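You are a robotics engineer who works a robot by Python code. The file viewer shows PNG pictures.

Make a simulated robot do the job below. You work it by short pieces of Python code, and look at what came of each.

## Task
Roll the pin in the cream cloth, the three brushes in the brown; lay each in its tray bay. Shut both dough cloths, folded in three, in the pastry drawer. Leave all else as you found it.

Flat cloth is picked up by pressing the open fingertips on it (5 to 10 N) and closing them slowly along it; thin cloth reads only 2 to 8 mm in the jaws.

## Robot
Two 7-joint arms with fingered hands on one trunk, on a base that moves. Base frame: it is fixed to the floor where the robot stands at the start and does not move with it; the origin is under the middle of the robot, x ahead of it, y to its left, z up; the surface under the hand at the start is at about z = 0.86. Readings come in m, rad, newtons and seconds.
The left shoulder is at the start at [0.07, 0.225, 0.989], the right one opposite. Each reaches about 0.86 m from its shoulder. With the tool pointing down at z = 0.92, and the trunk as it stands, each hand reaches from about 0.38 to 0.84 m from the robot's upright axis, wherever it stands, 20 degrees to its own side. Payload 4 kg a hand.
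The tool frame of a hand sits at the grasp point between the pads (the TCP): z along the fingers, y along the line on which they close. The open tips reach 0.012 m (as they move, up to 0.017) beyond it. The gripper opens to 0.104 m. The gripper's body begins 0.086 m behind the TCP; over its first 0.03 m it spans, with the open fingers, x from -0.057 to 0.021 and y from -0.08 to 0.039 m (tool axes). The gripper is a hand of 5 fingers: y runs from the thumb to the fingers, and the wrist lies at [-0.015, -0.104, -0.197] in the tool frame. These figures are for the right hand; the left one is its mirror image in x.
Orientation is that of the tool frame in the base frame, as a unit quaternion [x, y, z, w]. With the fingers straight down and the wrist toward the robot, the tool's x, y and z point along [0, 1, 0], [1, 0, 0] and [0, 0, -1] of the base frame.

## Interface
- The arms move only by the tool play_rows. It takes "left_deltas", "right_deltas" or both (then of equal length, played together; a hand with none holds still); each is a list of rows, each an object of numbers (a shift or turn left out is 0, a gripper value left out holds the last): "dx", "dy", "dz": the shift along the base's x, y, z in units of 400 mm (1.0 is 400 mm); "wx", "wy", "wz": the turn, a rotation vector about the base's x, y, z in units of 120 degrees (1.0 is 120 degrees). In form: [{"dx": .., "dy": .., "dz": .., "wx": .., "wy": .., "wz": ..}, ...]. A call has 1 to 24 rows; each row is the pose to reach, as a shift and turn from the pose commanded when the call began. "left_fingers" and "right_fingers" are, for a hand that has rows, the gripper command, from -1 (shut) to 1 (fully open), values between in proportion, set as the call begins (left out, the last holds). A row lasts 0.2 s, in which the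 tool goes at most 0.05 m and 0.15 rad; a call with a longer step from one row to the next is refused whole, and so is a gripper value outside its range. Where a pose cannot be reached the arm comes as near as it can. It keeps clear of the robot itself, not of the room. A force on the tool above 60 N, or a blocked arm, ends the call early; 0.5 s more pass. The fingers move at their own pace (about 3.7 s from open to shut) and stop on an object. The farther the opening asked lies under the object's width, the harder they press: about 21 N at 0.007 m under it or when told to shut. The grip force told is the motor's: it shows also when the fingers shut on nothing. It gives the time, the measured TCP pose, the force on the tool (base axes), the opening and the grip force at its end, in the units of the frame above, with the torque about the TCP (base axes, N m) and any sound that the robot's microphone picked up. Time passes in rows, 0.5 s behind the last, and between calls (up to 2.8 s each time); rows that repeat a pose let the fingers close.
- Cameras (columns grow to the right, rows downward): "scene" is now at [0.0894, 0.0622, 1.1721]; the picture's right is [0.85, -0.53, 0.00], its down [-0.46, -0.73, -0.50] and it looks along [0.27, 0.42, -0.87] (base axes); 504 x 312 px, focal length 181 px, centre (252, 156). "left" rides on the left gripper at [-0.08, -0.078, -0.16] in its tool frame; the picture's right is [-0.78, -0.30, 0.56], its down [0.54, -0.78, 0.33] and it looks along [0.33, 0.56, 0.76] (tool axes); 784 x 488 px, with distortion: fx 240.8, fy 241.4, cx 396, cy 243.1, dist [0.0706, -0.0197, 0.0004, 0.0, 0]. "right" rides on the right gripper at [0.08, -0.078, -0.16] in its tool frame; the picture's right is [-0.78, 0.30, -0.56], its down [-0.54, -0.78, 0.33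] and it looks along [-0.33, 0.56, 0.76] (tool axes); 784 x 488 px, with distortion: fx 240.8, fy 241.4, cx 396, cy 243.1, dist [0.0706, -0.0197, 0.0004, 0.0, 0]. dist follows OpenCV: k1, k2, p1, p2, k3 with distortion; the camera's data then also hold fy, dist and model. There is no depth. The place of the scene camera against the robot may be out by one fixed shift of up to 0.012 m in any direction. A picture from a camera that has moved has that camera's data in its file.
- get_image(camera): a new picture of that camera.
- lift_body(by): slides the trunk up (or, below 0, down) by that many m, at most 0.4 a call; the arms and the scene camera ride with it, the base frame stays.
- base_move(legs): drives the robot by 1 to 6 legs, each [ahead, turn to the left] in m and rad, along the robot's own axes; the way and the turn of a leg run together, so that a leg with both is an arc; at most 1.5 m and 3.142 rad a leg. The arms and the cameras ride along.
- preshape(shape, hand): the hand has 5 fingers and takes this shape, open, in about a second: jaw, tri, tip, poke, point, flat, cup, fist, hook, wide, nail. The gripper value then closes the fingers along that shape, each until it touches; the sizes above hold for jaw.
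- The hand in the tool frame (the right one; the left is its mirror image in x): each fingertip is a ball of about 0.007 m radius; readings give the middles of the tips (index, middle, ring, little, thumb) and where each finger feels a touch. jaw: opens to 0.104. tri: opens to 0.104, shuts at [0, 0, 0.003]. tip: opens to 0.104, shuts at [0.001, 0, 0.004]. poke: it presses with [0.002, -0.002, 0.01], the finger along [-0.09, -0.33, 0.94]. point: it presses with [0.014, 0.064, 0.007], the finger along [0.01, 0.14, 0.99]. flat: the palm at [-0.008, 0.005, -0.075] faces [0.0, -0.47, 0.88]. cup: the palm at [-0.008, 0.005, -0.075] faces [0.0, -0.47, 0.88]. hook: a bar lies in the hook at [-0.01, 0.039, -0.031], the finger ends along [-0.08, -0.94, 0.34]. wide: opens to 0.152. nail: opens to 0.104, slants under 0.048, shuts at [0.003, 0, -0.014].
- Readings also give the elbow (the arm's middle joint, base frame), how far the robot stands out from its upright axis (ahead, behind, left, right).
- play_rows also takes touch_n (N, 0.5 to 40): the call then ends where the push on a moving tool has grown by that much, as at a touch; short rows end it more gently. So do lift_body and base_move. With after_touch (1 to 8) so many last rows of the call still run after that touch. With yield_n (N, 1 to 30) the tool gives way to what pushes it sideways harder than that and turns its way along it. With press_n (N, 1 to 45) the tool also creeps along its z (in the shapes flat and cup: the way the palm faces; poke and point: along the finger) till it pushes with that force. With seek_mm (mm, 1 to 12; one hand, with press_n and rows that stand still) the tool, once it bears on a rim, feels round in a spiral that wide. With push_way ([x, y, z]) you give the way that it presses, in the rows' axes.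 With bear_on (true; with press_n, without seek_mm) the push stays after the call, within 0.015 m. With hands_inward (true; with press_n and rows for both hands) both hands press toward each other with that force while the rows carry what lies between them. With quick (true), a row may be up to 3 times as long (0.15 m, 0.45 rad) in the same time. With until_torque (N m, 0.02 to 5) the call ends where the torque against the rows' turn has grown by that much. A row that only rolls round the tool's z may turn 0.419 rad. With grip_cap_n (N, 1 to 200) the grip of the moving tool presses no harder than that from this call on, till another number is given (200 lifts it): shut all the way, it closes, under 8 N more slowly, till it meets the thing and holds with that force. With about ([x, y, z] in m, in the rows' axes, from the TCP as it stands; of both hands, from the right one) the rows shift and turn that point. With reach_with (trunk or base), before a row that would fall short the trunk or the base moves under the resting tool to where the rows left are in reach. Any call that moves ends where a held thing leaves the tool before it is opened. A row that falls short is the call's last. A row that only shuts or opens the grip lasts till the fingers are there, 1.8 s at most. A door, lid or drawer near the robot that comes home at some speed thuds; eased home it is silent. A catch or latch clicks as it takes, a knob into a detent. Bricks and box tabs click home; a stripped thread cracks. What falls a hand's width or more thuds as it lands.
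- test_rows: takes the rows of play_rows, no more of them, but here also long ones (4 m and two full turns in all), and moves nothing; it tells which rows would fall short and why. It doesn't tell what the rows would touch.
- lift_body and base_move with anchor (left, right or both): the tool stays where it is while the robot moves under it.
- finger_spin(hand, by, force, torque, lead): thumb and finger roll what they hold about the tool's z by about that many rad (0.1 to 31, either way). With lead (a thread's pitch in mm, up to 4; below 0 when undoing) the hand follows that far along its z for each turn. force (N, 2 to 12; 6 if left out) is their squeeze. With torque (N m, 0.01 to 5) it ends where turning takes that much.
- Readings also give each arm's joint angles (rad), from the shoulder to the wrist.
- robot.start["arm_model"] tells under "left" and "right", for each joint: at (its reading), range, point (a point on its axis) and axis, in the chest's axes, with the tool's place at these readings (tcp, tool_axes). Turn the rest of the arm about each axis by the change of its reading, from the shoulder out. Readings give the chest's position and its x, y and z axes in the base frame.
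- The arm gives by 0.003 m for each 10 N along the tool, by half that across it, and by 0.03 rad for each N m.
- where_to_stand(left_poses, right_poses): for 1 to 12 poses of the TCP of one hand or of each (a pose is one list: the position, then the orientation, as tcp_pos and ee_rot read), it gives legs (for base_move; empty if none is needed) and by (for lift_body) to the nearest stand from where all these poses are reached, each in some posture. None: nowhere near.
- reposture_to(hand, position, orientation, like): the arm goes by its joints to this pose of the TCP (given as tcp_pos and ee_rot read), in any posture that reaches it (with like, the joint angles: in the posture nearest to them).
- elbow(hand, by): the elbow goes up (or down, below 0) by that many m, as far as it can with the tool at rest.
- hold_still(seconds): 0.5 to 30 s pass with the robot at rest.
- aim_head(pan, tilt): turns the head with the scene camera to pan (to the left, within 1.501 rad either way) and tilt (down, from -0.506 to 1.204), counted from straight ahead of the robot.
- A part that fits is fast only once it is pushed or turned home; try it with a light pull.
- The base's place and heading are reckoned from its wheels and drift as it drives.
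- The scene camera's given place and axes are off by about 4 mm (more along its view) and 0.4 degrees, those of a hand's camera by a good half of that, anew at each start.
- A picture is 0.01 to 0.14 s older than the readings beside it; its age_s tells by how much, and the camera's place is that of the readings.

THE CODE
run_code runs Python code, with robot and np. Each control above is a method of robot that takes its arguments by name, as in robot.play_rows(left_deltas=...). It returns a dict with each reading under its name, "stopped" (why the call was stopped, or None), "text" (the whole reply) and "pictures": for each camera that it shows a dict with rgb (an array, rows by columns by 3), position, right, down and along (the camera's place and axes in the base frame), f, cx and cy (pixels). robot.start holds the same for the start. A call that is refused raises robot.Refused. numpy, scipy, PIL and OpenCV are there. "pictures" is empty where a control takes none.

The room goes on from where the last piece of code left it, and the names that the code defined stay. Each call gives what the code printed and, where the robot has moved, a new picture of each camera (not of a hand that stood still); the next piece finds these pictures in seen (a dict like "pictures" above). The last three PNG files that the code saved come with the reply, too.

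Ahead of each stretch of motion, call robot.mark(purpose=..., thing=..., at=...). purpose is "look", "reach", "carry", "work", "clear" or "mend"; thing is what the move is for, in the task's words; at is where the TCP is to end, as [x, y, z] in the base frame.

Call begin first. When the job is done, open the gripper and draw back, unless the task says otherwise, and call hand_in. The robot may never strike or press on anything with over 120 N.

Request:
begin()

```text
The code runs in /workdir/runs/start0.
time: 0.0
left_tcp_pos: [0.3609, 0.4533, 0.8865]
left_ee_rot: [0.707, 0.707, -0.001, 0.001]
left_wrist_force: [0.0, 0.0, 0.0]
left_ft_torque: [0.0, 0.0, 0.0]
left_width: 0.1037
left_grasp_force: 0.0
left_shape: jaw
left_fingertips: [[-0.0056, 0.058, 0.0031], [0.0109, 0.0596, 0.0039], [0.0279, 0.0593, -0.0003], [0.0429, 0.0571, -0.0194], [0.0, -0.0585, 0.0023]]
left_joint angles: [-0.522, 1.18, 1.148, 2.22, 1.426, -1.625, 0.288]
left_elbow: [0.023, 0.537, 0.891]
right_tcp_pos: [0.4371, 0.0546, 0.9633]
right_ee_rot: [0.707, 0.707, -0.002, 0.0]
right_wrist_force: [0.0, 0.0, 0.0]
right_ft_torque: [0.0, 0.0, 0.0]
right_width: 0.1037
right_grasp_force: 0.0
right_shape: jaw
right_fingertips: [[0.0062, 0.0581, 0.003], [-0.0112, 0.0588, 0.0041], [-0.0287, 0.0594, 0.0001], [-0.0425, 0.0567, -0.019], [-0.0006, -0.0597, 0.0015]]
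right_joint angles: [1.953, 0.18, -1.377, 1.876, -1.777, 1.784, -1.494]
right_elbow: [0.373, -0.265, 1.115]
trunk travel left (down, up): [-0.484, 0.456]
robot x, y, heading: [-0.0016, 0.0003, -0.001]
stands out: [0.51, 0.27, 0.6, 0.33]
chest position: [0.0001, 0.0002, 0.9889]
chest axes: [[1.0, 0.0, -0.0001], [0.0, 1.0, -0.0002], [0.0001, 0.0002, 1.0]]
head pan, tilt: [1.007, 1.045]
at 0 s; pictures: scene, right, left
```

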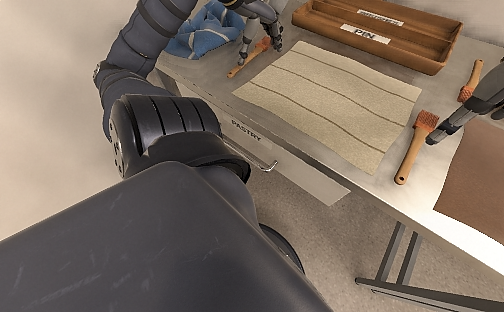

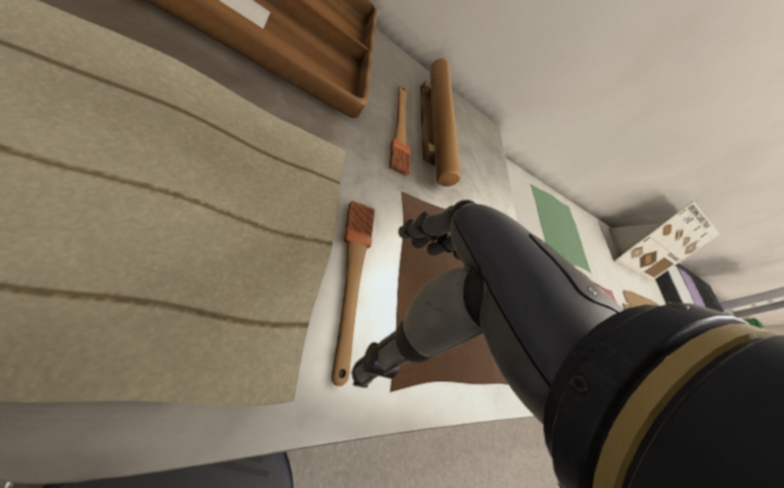

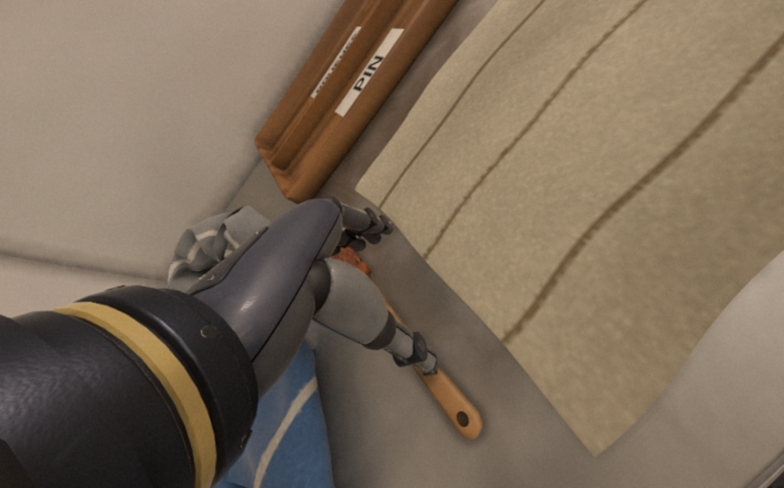

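```python
import numpy as np, cv2, os
from PIL import Image
print(robot.start.keys())
print(robot.start['text'])
for k,v in robot.start['pictures'].items():
    print(k,{a:(b if a!='rgb' else b.shape) for a,b in v.items()})
print(robot.start['arm_model'])
print([m for m in dir(robot) if not m.startswith('_')])
def up(p,s=3,name='a.png',box=None):
    im=p['rgb'] if isinstance(p,dict) else p
    if box is not None: im=im[box[1]:box[3],box[0]:box[2]]
    Image.fromarray(np.asarray(im).astype(np.uint8)).resize((int(im.shape[1]*s),int(im.shape[0]*s)),Image.LANCZOS).save(name)
up(robot.start['pictures']['scene'],3,'s0.png')
up(robot.start['pictures']['right'],2,'r0.png')
print(os.getcwd())
```

```text
dict_keys(['stopped', 'text', 'time', 'left_tcp_pos', 'left_ee_rot', 'left_wrist_force', 'left_ft_torque', 'left_width', 'left_grasp_force', 'left_shape', 'left_fingertips', 'left_joint angles', 'left_elbow', 'right_tcp_pos', 'right_ee_rot', 'right_wrist_force', 'right_ft_torque', 'right_width', 'right_grasp_force', 'right_shape', 'right_fingertips', 'right_joint angles', 'right_elbow', 'trunk travel left (down, up)', 'robot x, y, heading', 'stands out', 'chest position', 'chest axes', 'head pan, tilt', 'pictures', 'arm_model'])
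time: 0.0
left_tcp_pos: [0.3609, 0.4533, 0.8865]
left_ee_rot: [0.707, 0.707, -0.001, 0.001]
left_wrist_force: [0.0, 0.0, 0.0]
left_ft_torque: [0.0, 0.0, 0.0]
left_width: 0.1037
left_grasp_force: 0.0
left_shape: jaw
left_fingertips: [[-0.0056, 0.058, 0.0031], [0.0109, 0.0596, 0.0039], [0.0279, 0.0593, -0.0003], [0.0429, 0.0571, -0.0194], [0.0, -0.0585, 0.0023]]
left_joint angles: [-0.522, 1.18, 1.148, 2.22, 1.426, -1.625, 0.288]
left_elbow: [0.023, 0.537, 0.891]
right_tcp_pos: [0.4371, 0.0546, 0.9633]
right_ee_rot: [0.707, 0.707, -0.002, 0.0]
right_wrist_force: [0.0, 0.0, 0.0]
right_ft_torque: [0.0, 0.0, 0.0]
right_width: 0.1037
right_grasp_force: 0.0
right_shape: jaw
right_fingertips: [[0.0062, 0.0581, 0.003], [-0.0112, 0.0588, 0.0041], [-0.0287, 0.0594, 0.0001], [-0.0425, 0.0567, -0.019], [-0.0006, -0.0597, 0.0015]]
right_joint angles: [1.953, 0.18, -1.377, 1.876, -1.777, 1.784, -1.494]
right_elbow: [0.373, -0.265, 1.115]
trunk travel left (down, up): [-0.484, 0.456]
robot x, y, heading: [-0.0016, 0.0003, -0.001]
stands out: [0.51, 0.27, 0.6, 0.33]
chest position: [0.0001, 0.0002, 0.9889]
chest axes: [[1.0, 0.0, -0.0001], [0.0, 1.0, -0.0002], [0.0001, 0.0002, 1.0]]
head pan, tilt: [1.007, 1.045]
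scene {'position': array([0.0894, 0.0622, 1.1721]), 'right': array([ 0.8453, -0.5342,  0.    ]), 'down': array([-0.4624, -0.7318, -0.5007]), 'along': array([ 0.2675,  0.4232, -0.8656]), 'f': 181.1, 'cx': 252.0, 'cy': 156.0, 'age_s': 0.141, 'rgb': (312, 504, 3)}
right {'position': array([0.3601, 0.1347, 1.1224]), 'right': array([ 0.2972, -0.7741,  0.5589]), 'down': array([-0.7771, -0.5362, -0.3295]), 'along': array([ 0.5549, -0.3365, -0.7609]), 'f': 240.8, 'cx': 396.0, 'cy': 243.1, 'fy': 241.4, 'dist': array([ 0.0706, -0.0197,  0.0004,  0.    ,  0.    ]), 'model': 'radial', 'age_s': 0.121, 'rgb': (488, 784, 3)}
left {'position': array([0.2837, 0.3722, 1.047 ]), 'right': array([-0.2964, -0.7772, -0.5552]), 'down': array([-0.7759,  0.5347, -0.3345]), 'along': array([ 0.5569,  0.3316, -0.7615]), 'f': 240.8, 'cx': 396.0, 'cy': 243.1, 'fy': 241.4, 'dist': array([ 0.0706, -0.0197,  0.0004,  0.    ,  0.    ]), 'model': 'radial', 'age_s': 0.112, 'rgb': (488, 784, 3)}
{'left': {'at': [-0.5215, 1.18072, 1.14912, 2.21936, 1.42593, -1.62455, 0.28728], 'range': [[-1.15192, 2.96706], [-0.40143, 2.56563], [-2.56563, 2.56563], [0.03491, 2.51327], [-2.86234, 2.86234], [-2.00713, 2.00713], [-3.00197, 3.00197]], 'point': [[0.0699, 0.1548, 0.0001], [0.0699, 0.2248, 0.0001], [0.0511, 0.3164, -0.0325], [0.0229, 0.537, -0.0981], [0.1019, 0.5279, -0.0355], [0.2562, 0.4684, 0.0952], [0.2893, 0.4683, 0.0512]], 'axis': [[0.0, -1.0, -0.0002], [0.8671, 0.0001, -0.4981], [0.1894, -0.9249, 0.3296], [0.6026, -0.1555, -0.7828], [-0.7323, 0.2823, -0.6198], [-0.227, -0.9592, -0.1686], [-0.6017, 0.002, 0.7987]], 'slides': [False, False, False, False, False, False, False], 'tcp': [0.3606, 0.4529, -0.1021], 'tool_axes': [[0.0008, 1.0, -0.0019], [1.0, -0.0008, -0.0001], [-0.0001, -0.0019, -1.0]]}, 'right': {'at':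 [1.95215, 0.17959, -1.37759, 1.87605, -1.77762, 1.78442, -1.49453], 'range': [[-1.15192, 2.96706], [-0.40143, 2.56563], [-2.56563, 2.56563], [0.03491, 2.51327], [-2.86234, 2.86234], [-2.00713, 2.00713], [-3.00197, 3.00197]], 'point': [[0.0699, -0.1552, 0.0], [0.0699, -0.2252, 0.0], [0.1603, -0.2429, 0.0363], [0.373, -0.2649, 0.1258], [0.3724, -0.1658, 0.1464], [0.3329, 0.0396, 0.1721], [0.3659, 0.0395, 0.1281]], 'axis': [[0.0, -1.0, -0.0002], [0.3723, 0.0002, -0.9281], [0.9132, -0.1787, 0.3663], [-0.3972, -0.1891, 0.898], [-0.1875, 0.9746, 0.1223], [-0.7977, -0.0784, -0.598], [0.5999, -0.0018, -0.8001]], 'slides': [False, False, False, False, False, False, False], 'tcp': [0.4369, 0.0542, -0.0254], 'tool_axes': [[-0.0006, 1.0, -0.0027], [1.0, 0.0006, -0.0024], [-0.0024, -0.0027, -1.0]]}}
['Refused', 'start']
/workdir/runs/start0
at 0 s; pictures: s0.png, r0.png
```

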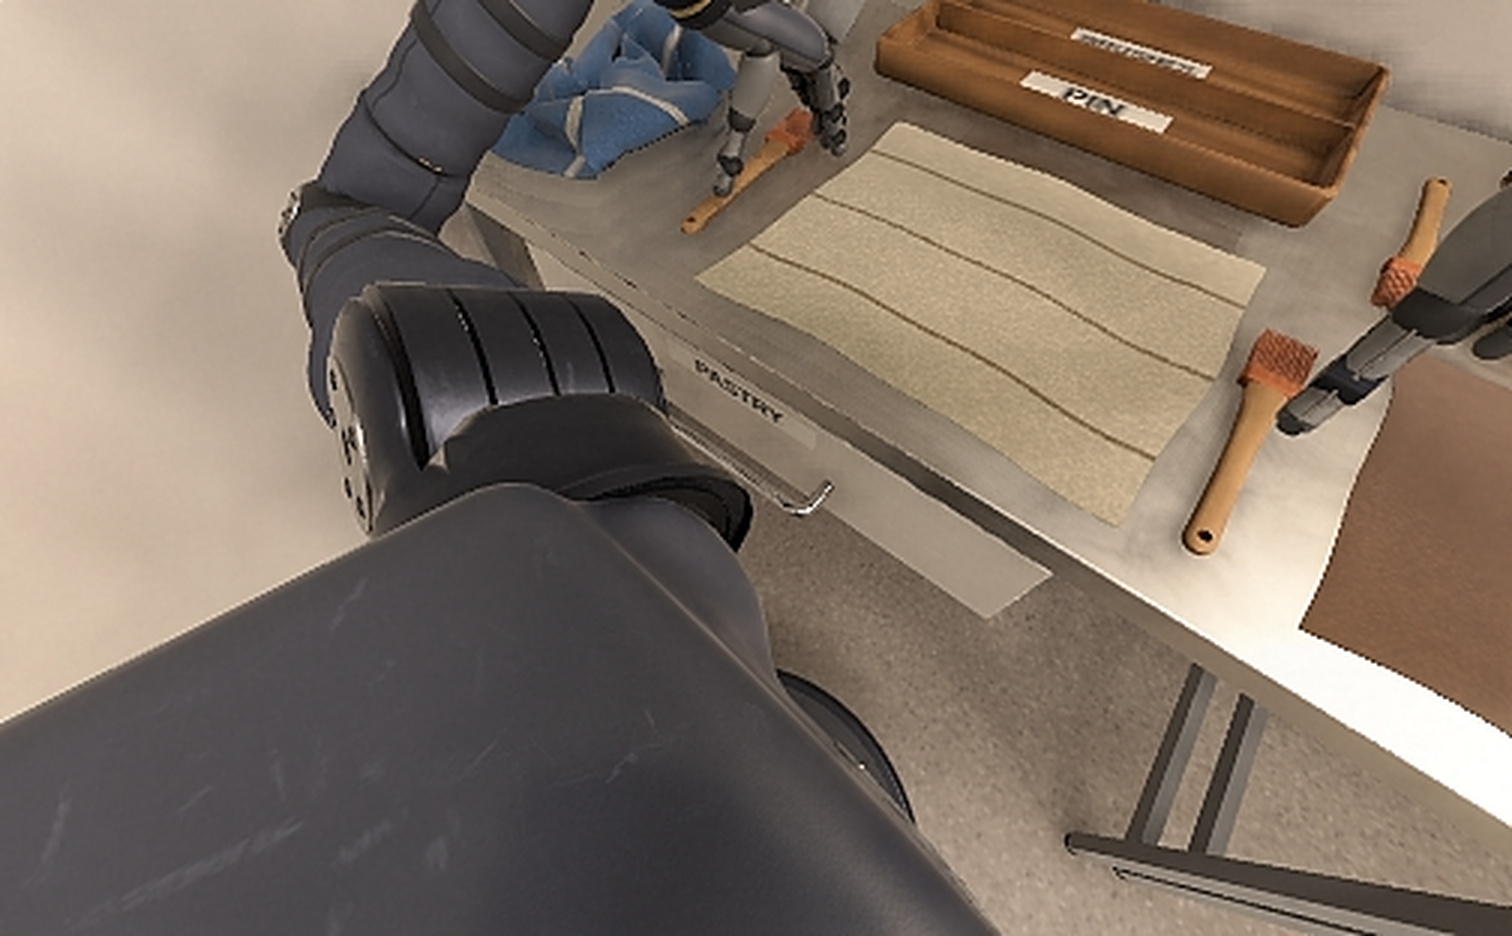

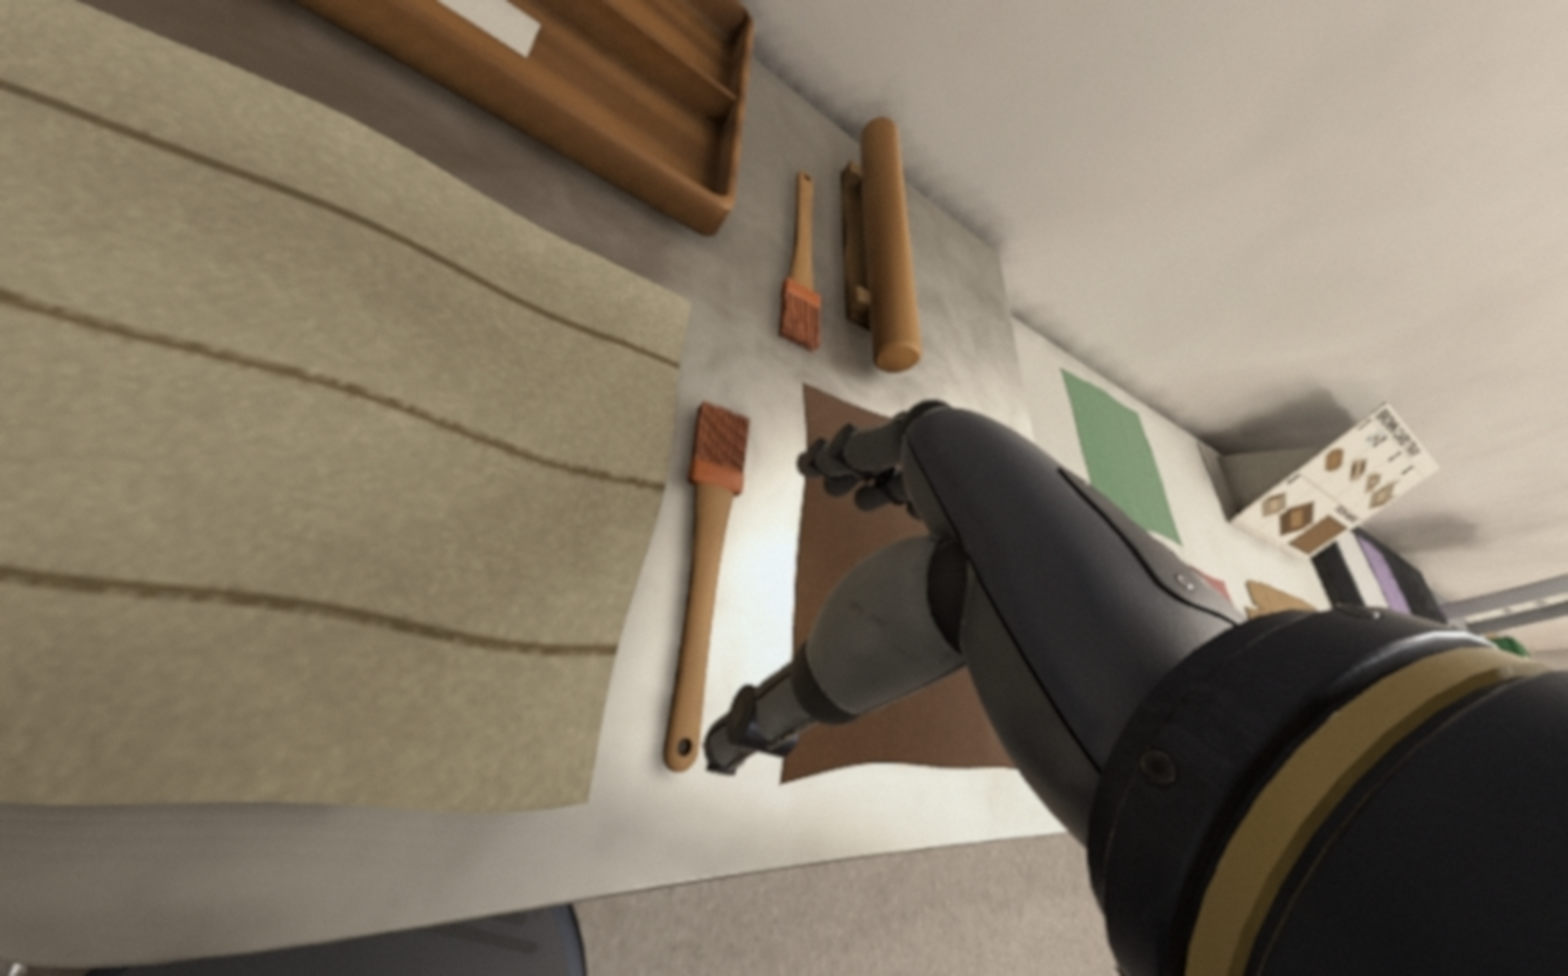

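```python
robot.mark(purpose="look", thing="the table with cloths, pin and brushes", at=[0.4371,0.0546,0.9633])
P={}
P['s0']=robot.start['pictures']['scene'];P['r0']=robot.start['pictures']['right'];P['l0']=robot.start['pictures']['left']
r=robot.aim_head(pan=0.35,tilt=0.6)
print(r['text'])
P['s1']=robot.get_image(camera='scene')['pictures']['scene']
up(P['s1'],3,'s1.png')
r=robot.aim_head(pan=-0.9,tilt=0.5)
P['s2']=robot.get_image(camera='scene')['pictures']['scene']
up(P['s2'],3,'s2.png')
```

```text
time: 1.4
left_tcp_pos: [0.3608, 0.4533, 0.8865]
left_ee_rot: [0.707, 0.707, -0.001, 0.001]
left_wrist_force: [0.0, 0.1, 0.0]
left_ft_torque: [-0.01, -0.01, -0.01]
left_width: 0.1037
left_grasp_force: 0.0
left_shape: jaw
left_fingertips: [[-0.0056, 0.058, 0.0031], [0.0109, 0.0596, 0.0039], [0.0279, 0.0593, -0.0003], [0.0429, 0.0571, -0.0194], [0.0, -0.0585, 0.0023]]
left_joint angles: [-0.522, 1.18, 1.148, 2.22, 1.426, -1.625, 0.288]
left_elbow: [0.023, 0.537, 0.891]
right_tcp_pos: [0.4371, 0.0546, 0.9633]
right_ee_rot: [0.707, 0.707, -0.002, 0.0]
right_wrist_force: [0.0, 0.0, 0.0]
right_ft_torque: [-0.02, -0.02, 0.02]
right_width: 0.1037
right_grasp_force: 0.1
right_shape: jaw
right_fingertips: [[0.0062, 0.0581, 0.003], [-0.0112, 0.0588, 0.0041], [-0.0287, 0.0594, 0.0001], [-0.0425, 0.0567, -0.019], [-0.0006, -0.0597, 0.0015]]
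right_joint angles: [1.953, 0.18, -1.377, 1.876, -1.777, 1.784, -1.494]
right_elbow: [0.373, -0.265, 1.115]
trunk travel left (down, up): [-0.484, 0.456]
robot x, y, heading: [-0.0016, 0.0003, -0.001]
stands out: [0.51, 0.27, 0.6, 0.33]
chest position: [0.0001, 0.0002, 0.9889]
chest axes: [[1.0, 0.0, -0.0001], [0.0, 1.0, -0.0002], [0.0001, 0.0002, 1.0]]
head pan, tilt: [0.353, 0.6]
at 3 s; pictures: scene, s1.png, s2.png
```

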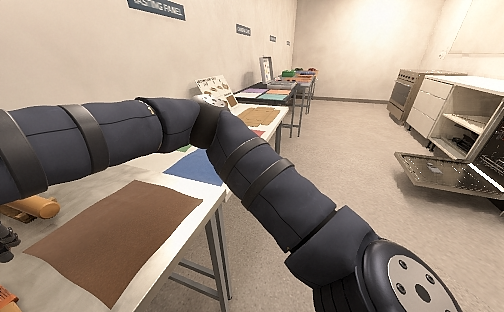

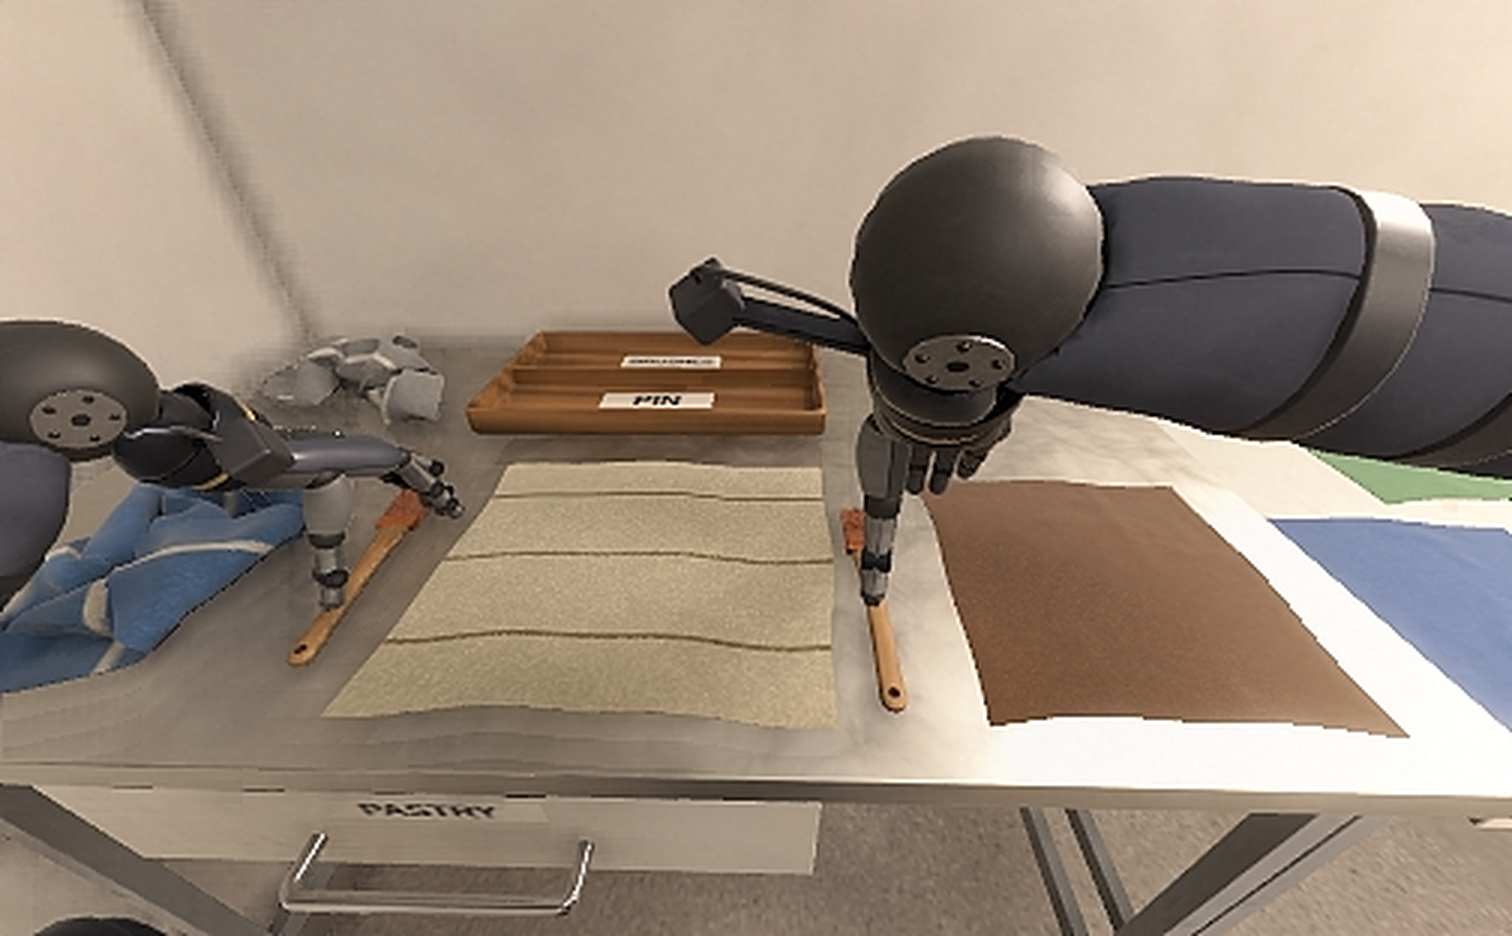

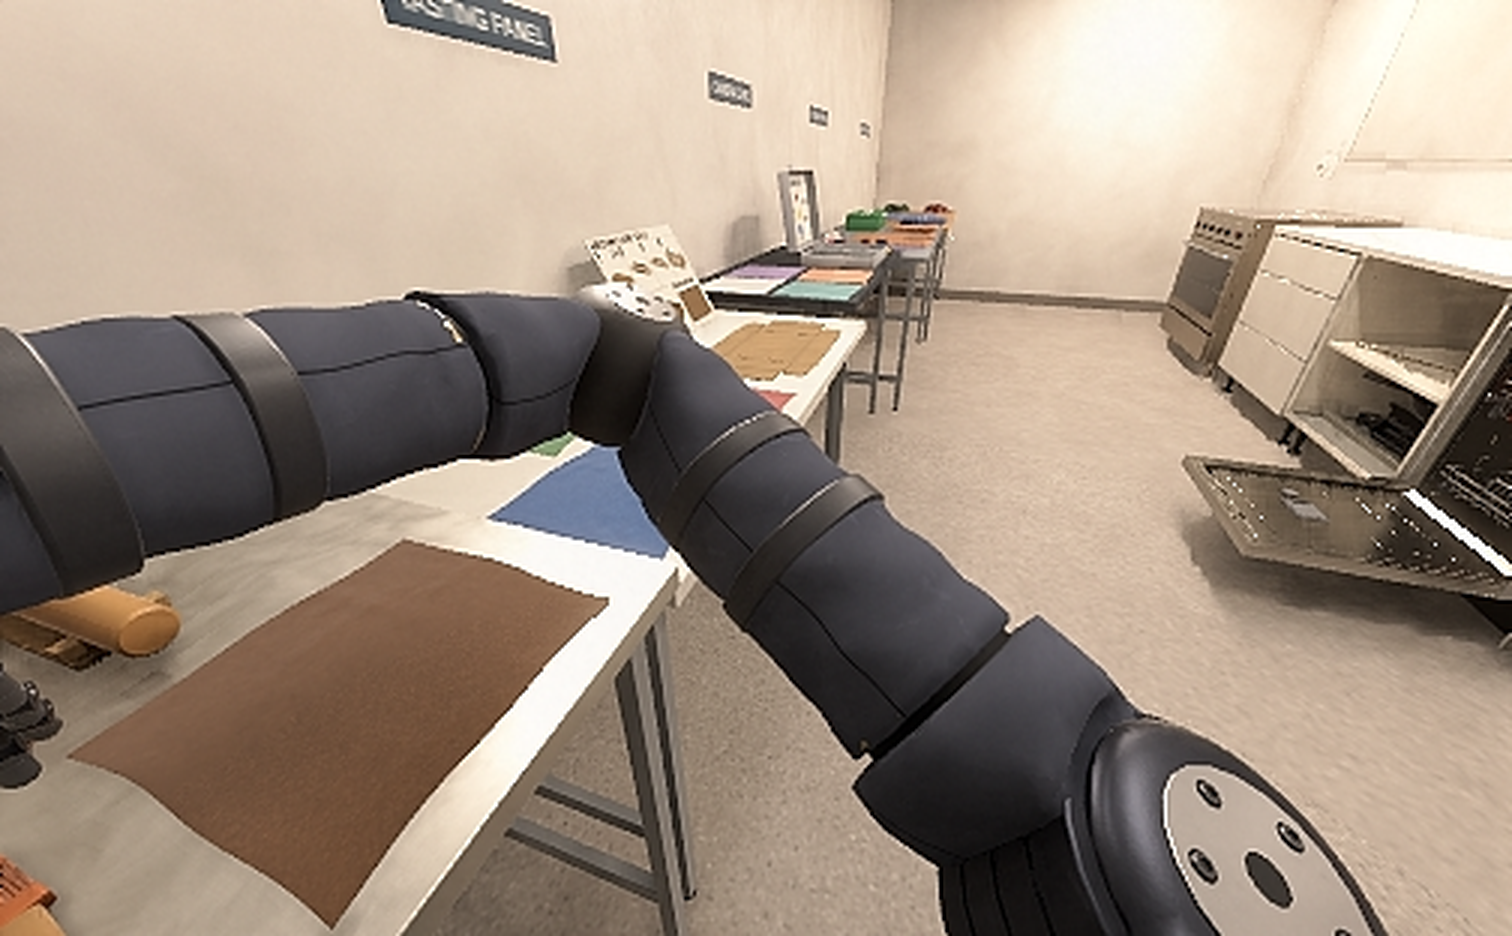

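```python
from scipy.spatial.transform import Rotation as Rot
def cam_proj(p,X):
    X=np.asarray(X,float); d=X-np.asarray(p['position'])
    x=d@np.asarray(p['right']); y=d@np.asarray(p['down']); z=d@np.asarray(p['along'])
    with np.errstate(all='ignore'):
        a=x/z;b=y/z
    if 'dist' in p and p['dist'] is not None:
        k1,k2,p1,p2,k3=p['dist']; r2=a*a+b*b
        g=1+k1*r2+k2*r2*r2+k3*r2**3
        a2=a*g+2*p1*a*b+p2*(r2+2*a*a); b2=b*g+p1*(r2+2*b*b)+2*p2*a*b
        bad=r2>3.6
        a,b=np.where(bad,1e3,a2),np.where(bad,1e3,b2)
    u=p['cx']+p['f']*a; v=p['cy']+p.get('fy',p['f'])*b
    u=np.where(z>0.01,u,-1e4); v=np.where(z>0.01,v,-1e4)
    return np.stack([u,v],-1)
def cam_ray(p,u,v):
    a=(u-p['cx'])/p['f']; b=(v-p['cy'])/p.get('fy',p['f'])
    if 'dist' in p and p['dist'] is not None:
        k1,k2,p1,p2,k3=p['dist']; a0,b0=a,b
        for i in range(40):
            r2=a*a+b*b; g=1+k1*r2+k2*r2*r2+k3*r2**3
            a=(a0-2*p1*a*b-p2*(r2+2*a*a))/g; b=(b0-p1*(r2+2*b*b)-2*p2*a*b)/g
    d=a*np.asarray(p['right'])+b*np.asarray(p['down'])+np.asarray(p['along'])
    return d/np.linalg.norm(d)
def on_z(p,u,v,z):
    d=cam_ray(p,u,v); o=np.asarray(p['position']); return o+d*(z-o[2])/d[2]
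def tri(obs):
    A=np.zeros((3,3));b=np.zeros(3)
    for p,u,v in obs:
        d=cam_ray(p,u,v); M=np.eye(3)-np.outer(d,d); A+=M; b+=M@np.asarray(p['position'])
    X=np.linalg.solve(A,b)
    err=[float(np.linalg.norm(cam_proj(p,X)-[u,v])) for p,u,v in obs]
    return X.round(4),np.round(err,1)
# table edge
s1=P['s1']
for (u,v) in [(0,763),(500,772),(1000,785),(1500,797)]:
    print(on_z(s1,u/3,v/3,0.86))
# triangulate cloth corners
print(tri([(P['s0'],1120/3,526/3),(s1,837/3,729/3),(P['r0'],588/2,801/2)]))
print(tri([(P['s0'],1266/3,268/3),(s1,822/3,466/3),(P['r0'],691/2,301/2)]))
print(tri([(P['s0'],696/3,276/3),(s1,323/3,716/3),(P['l0'],596,457)]))
print(tri([(P['s0'],897/3,122/3),(s1,507/3,464/3),(P['l0'],356,189)]))
print(tri([(P['s0'],1299/3,628/3),(s1,989/3,726/3),(P['r0'],780/2,783/2),(P['s2'],333/3,929/3)]))
```

```text
[0.14569454 0.54946417 0.86      ]
[0.25134677 0.2459402  0.86      ]
[ 0.35170547 -0.04965165  0.86      ]
[ 0.44911993 -0.33474928  0.86      ]
(array([0.3488, 0.0563, 0.8664]), array([1.1, 1.8, 2.7]))
(array([0.6202, 0.141 , 0.8791]), array([1.8, 2.3, 3.3]))
(array([0.2416, 0.3939, 0.8582]), array([1.7, 1.9, 1.9]))
(array([0.5234, 0.4768, 0.8671]), array([0.9, 0.8, 2.1]))
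(array([ 0.3853, -0.0412,  0.8598]), array([3.1, 2. , 4. , 4.5]))
at 3 s; pictures: none, as the robot has not moved
```

```python
TH=0.330
def T2B(t):
    t=np.asarray(t,float); c,s=np.cos(TH),np.sin(TH)
    return np.stack([c*t[...,0]-s*t[...,1], s*t[...,0]+c*t[...,1], t[...,2]],-1)
def B2T(b):
    b=np.asarray(b,float); c,s=np.cos(TH),np.sin(TH)
    return np.stack([c*b[...,0]+s*b[...,1], -s*b[...,0]+c*b[...,1], b[...,2]],-1)
def ortho(p,z=0.86,ur=(0.2,1.05),vr=(-0.7,0.9),res=0.001,name=None,grid=0.1,raw=False):
    us=np.arange(ur[1],ur[0],-res); vs=np.arange(vr[1],vr[0],-res)
    U,V=np.meshgrid(us,vs,indexing='ij')
    X=T2B(np.stack([U,V,np.full_like(U,z)],-1))
    uv=cam_proj(p,X).astype(np.float32)
    im=cv2.remap(np.ascontiguousarray(p['rgb']).astype(np.uint8),uv[...,0]-0.5,uv[...,1]-0.5,cv2.INTER_CUBIC)
    if raw: return im
    ov=im.copy()
    if grid:
        for g in np.arange(np.ceil(ur[0]/grid)*grid,ur[1],grid):
            y=int(round((ur[1]-g)/res)); cv2.line(ov,(0,y),(im.shape[1],y),(0,255,255),1)
        for g in np.arange(np.ceil(vr[0]/grid)*grid,vr[1],grid):
            x=int(round((vr[1]-g)/res)); cv2.line(ov,(x,0),(x,im.shape[0]),(0,255,255),1)
        im=cv2.addWeighted(im,0.7,ov,0.3,0)
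        for g in np.arange(np.ceil(ur[0]/grid)*grid,ur[1],grid):
            y=int(round((ur[1]-g)/res)); cv2.putText(im,'%.2f'%g,(2,y-2),0,0.45,(255,0,0),1)
        for g in np.arange(np.ceil(vr[0]/grid)*grid,vr[1],grid):
            x=int(round((vr[1]-g)/res)); cv2.putText(im,'%.2f'%g,(x+2,12),0,0.45,(255,0,0),1)
    if name: Image.fromarray(im).save(name)
    return im
ortho(P['s1'],name='o1.png');ortho(P['s0'],name='o0.png');ortho(P['r0'],name='or.png');
```

```text
at 3 s; pictures: o1.png, o0.png, or.png
```

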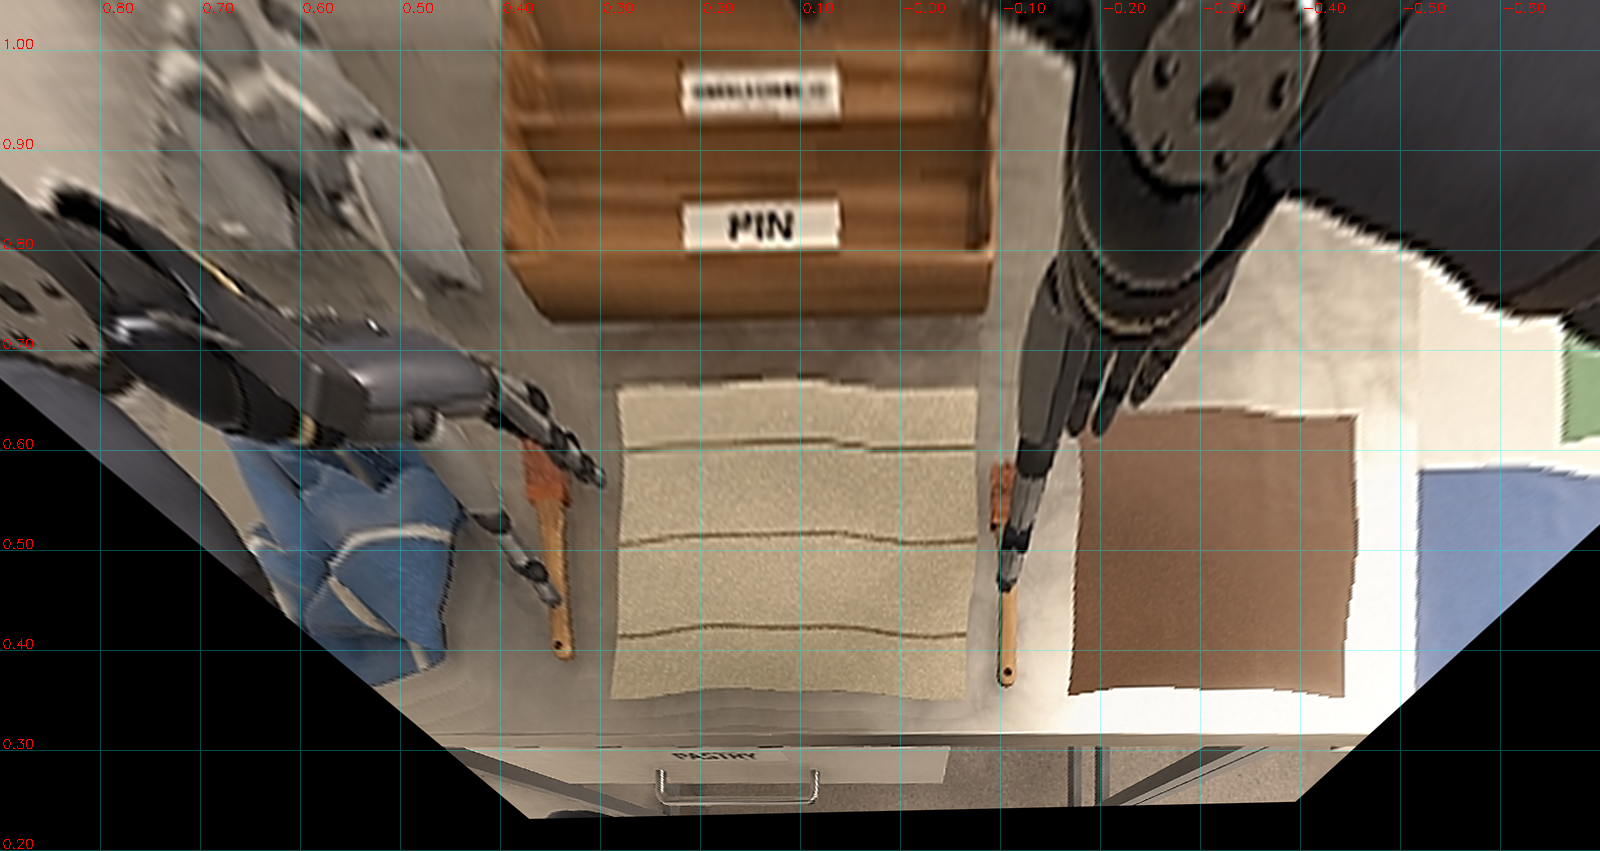

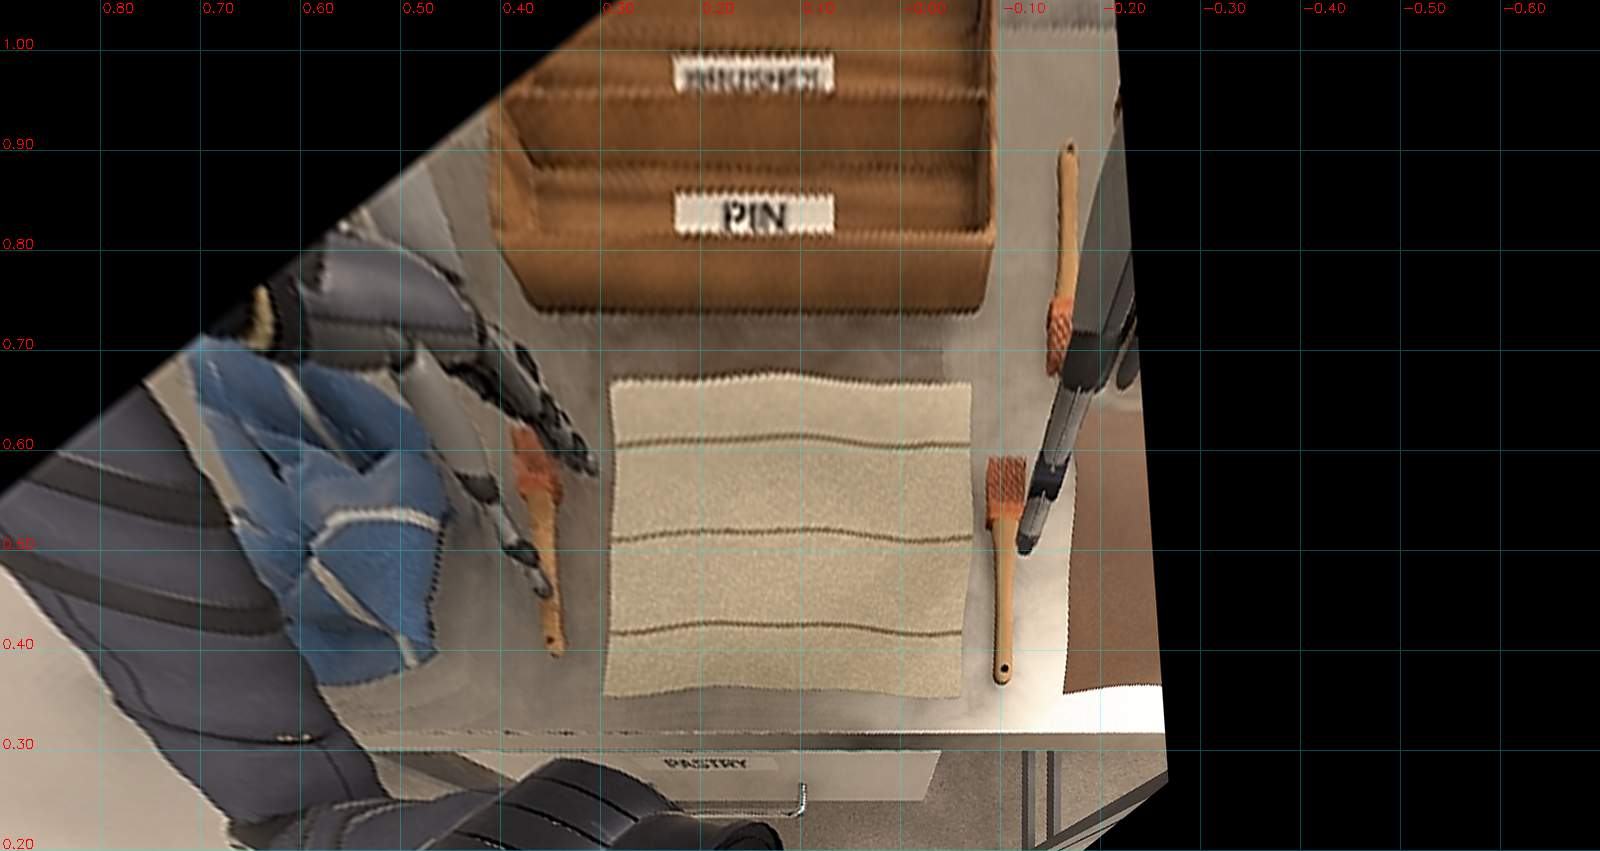

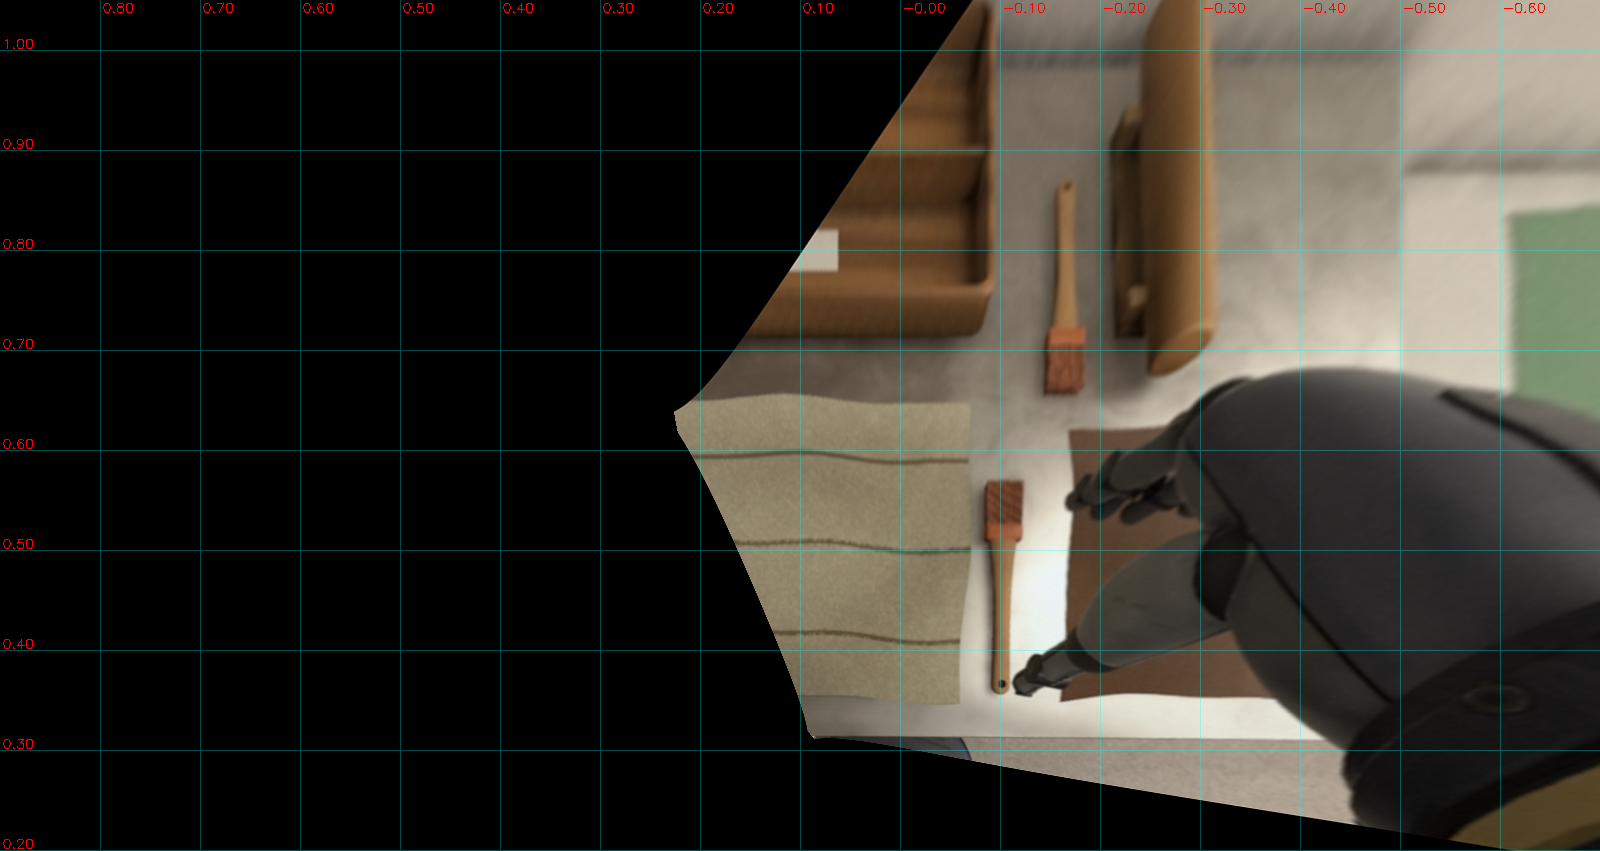

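```python
print('wall corner',B2T(on_z(P['s1'],307/3,347/3,0.86)))
print('table FL corner',B2T(on_z(P['s0'],466/3,193/3,0.86)))
print('table FR corner',B2T(on_z(P['s2'],675/3,566/3,0.86)))
ortho(P['l0'],name='ol.png',ur=(0.2,1.1),vr=(-0.1,1.0));
up(P['l0'],2,'l0.png')
```

```text
wall corner [1.00655871 0.76758008 0.86      ]
table FL corner [0.30723547 0.54186377 0.86      ]
table FR corner [ 0.31106817 -0.50642934  0.86      ]
at 3 s; pictures: ol.png, l0.png
```

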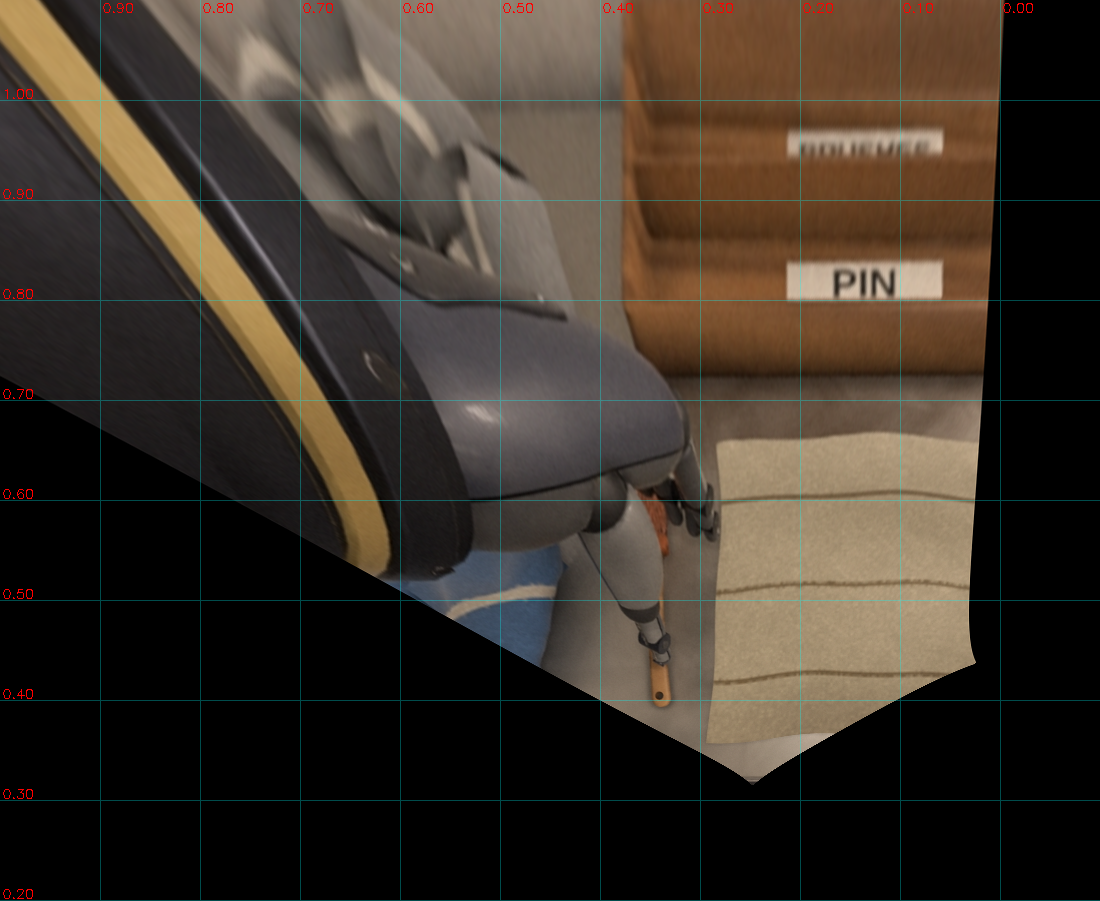

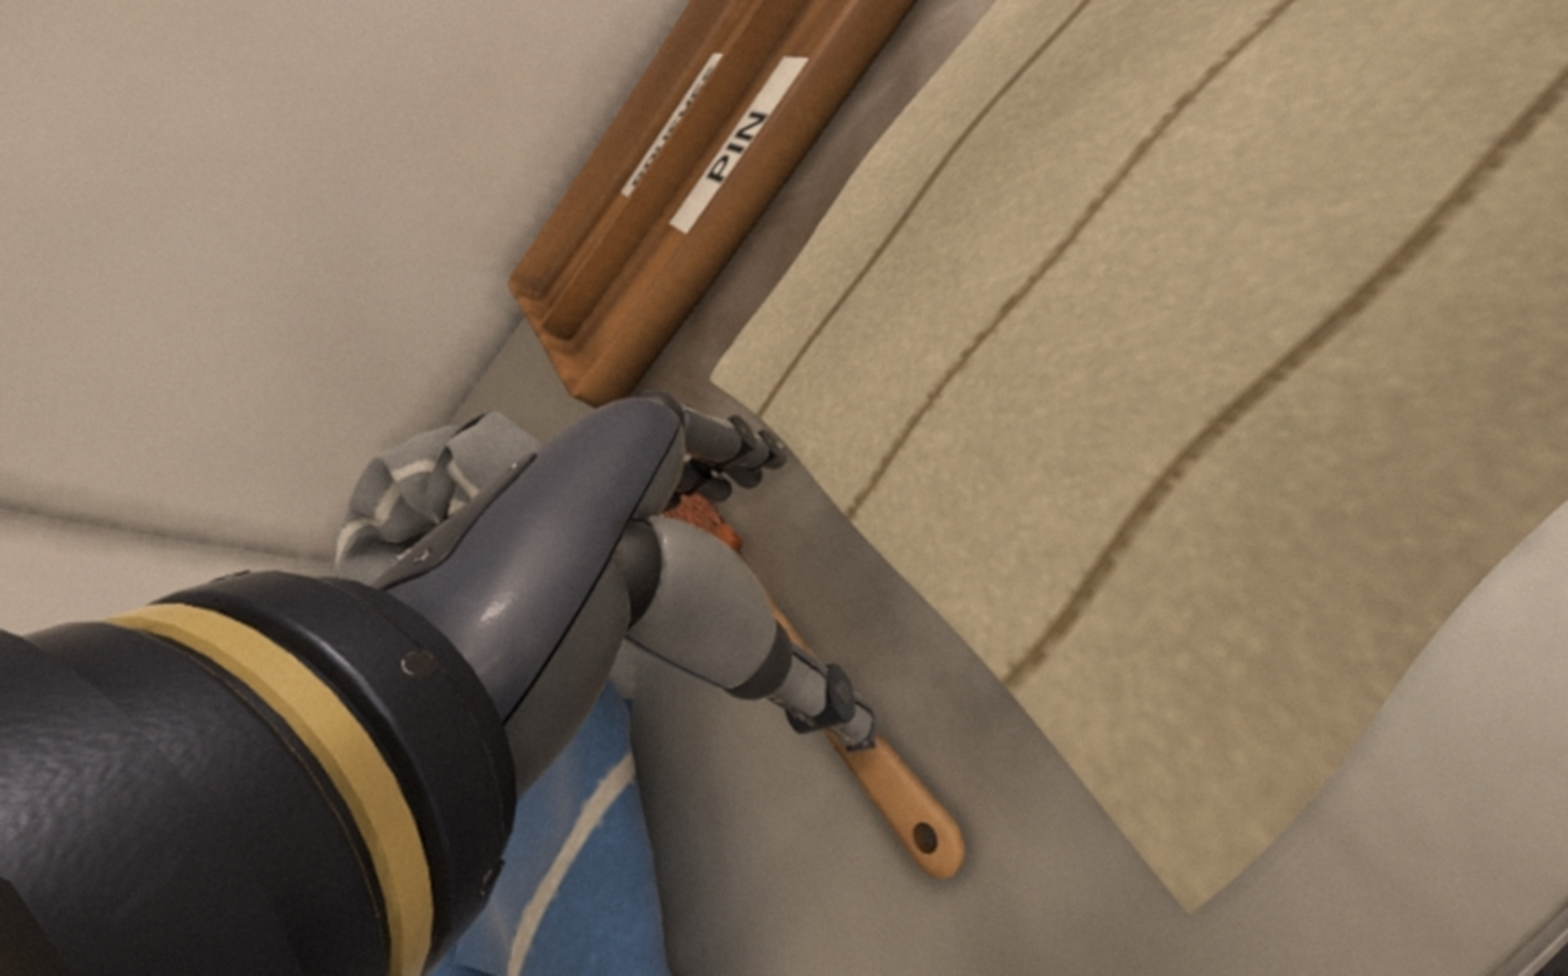

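```python
robot.mark(purpose="look", thing="the whole table, from a higher stand square to it", at=[0.396,0.193,1.24])
r=robot.lift_body(by=0.28)
r=robot.base_move(legs=[[0.0,0.331]])
r=robot.aim_head(pan=0.0,tilt=0.85)
print(r['text'])
def shot(cam,key=None):
    p=robot.get_image(camera=cam)['pictures'][cam]
    if key: P[key]=p
    return p
shot('scene','s3');shot('left','l3');shot('right','r3')
up(P['s3'],3,'s3.png'); ortho(P['s3'],name='o3.png');
```

```text
time: 10.7
left_tcp_pos: [0.197, 0.5451, 1.1661]
left_ee_rot: [0.584, 0.812, 0.0, 0.001]
left_wrist_force: [1.2, 1.8, -0.5]
left_ft_torque: [-0.23, 0.17, -0.19]
left_width: 0.1037
left_grasp_force: 0.0
left_shape: jaw
left_fingertips: [[-0.0056, 0.058, 0.0031], [0.0109, 0.0596, 0.0039], [0.0279, 0.0593, -0.0003], [0.0429, 0.0571, -0.0194], [0.0, -0.0585, 0.0023]]
left_joint angles: [-0.525, 1.182, 1.152, 2.218, 1.428, -1.623, 0.286]
left_elbow: [-0.15, 0.516, 1.171]
right_tcp_pos: [0.3968, 0.1915, 1.2435]
right_ee_rot: [0.583, 0.813, -0.002, 0.0]
right_wrist_force: [0.1, -1.0, -0.3]
right_ft_torque: [0.1, -0.05, 0.13]
right_width: 0.1037
right_grasp_force: 0.0
right_shape: jaw
right_fingertips: [[0.0062, 0.0581, 0.003], [-0.0112, 0.0588, 0.0041], [-0.0287, 0.0594, 0.0001], [-0.0425, 0.0567, -0.019], [-0.0006, -0.0597, 0.0015]]
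right_joint angles: [1.955, 0.18, -1.379, 1.874, -1.775, 1.784, -1.496]
right_elbow: [0.438, -0.132, 1.395]
trunk travel left (down, up): [-0.763, 0.177]
robot x, y, heading: [0.0021, 0.0012, 0.325]
stands out: [0.51, 0.27, 0.6, 0.32]
chest position: [0.0001, 0.0003, 1.2683]
chest axes: [[0.9476, 0.3195, -0.0001], [-0.3195, 0.9476, -0.0002], [0.0, 0.0003, 1.0]]
head pan, tilt: [0.0, 0.848]
at 11 s; pictures: scene, right, left, s3.png, o3.png
```

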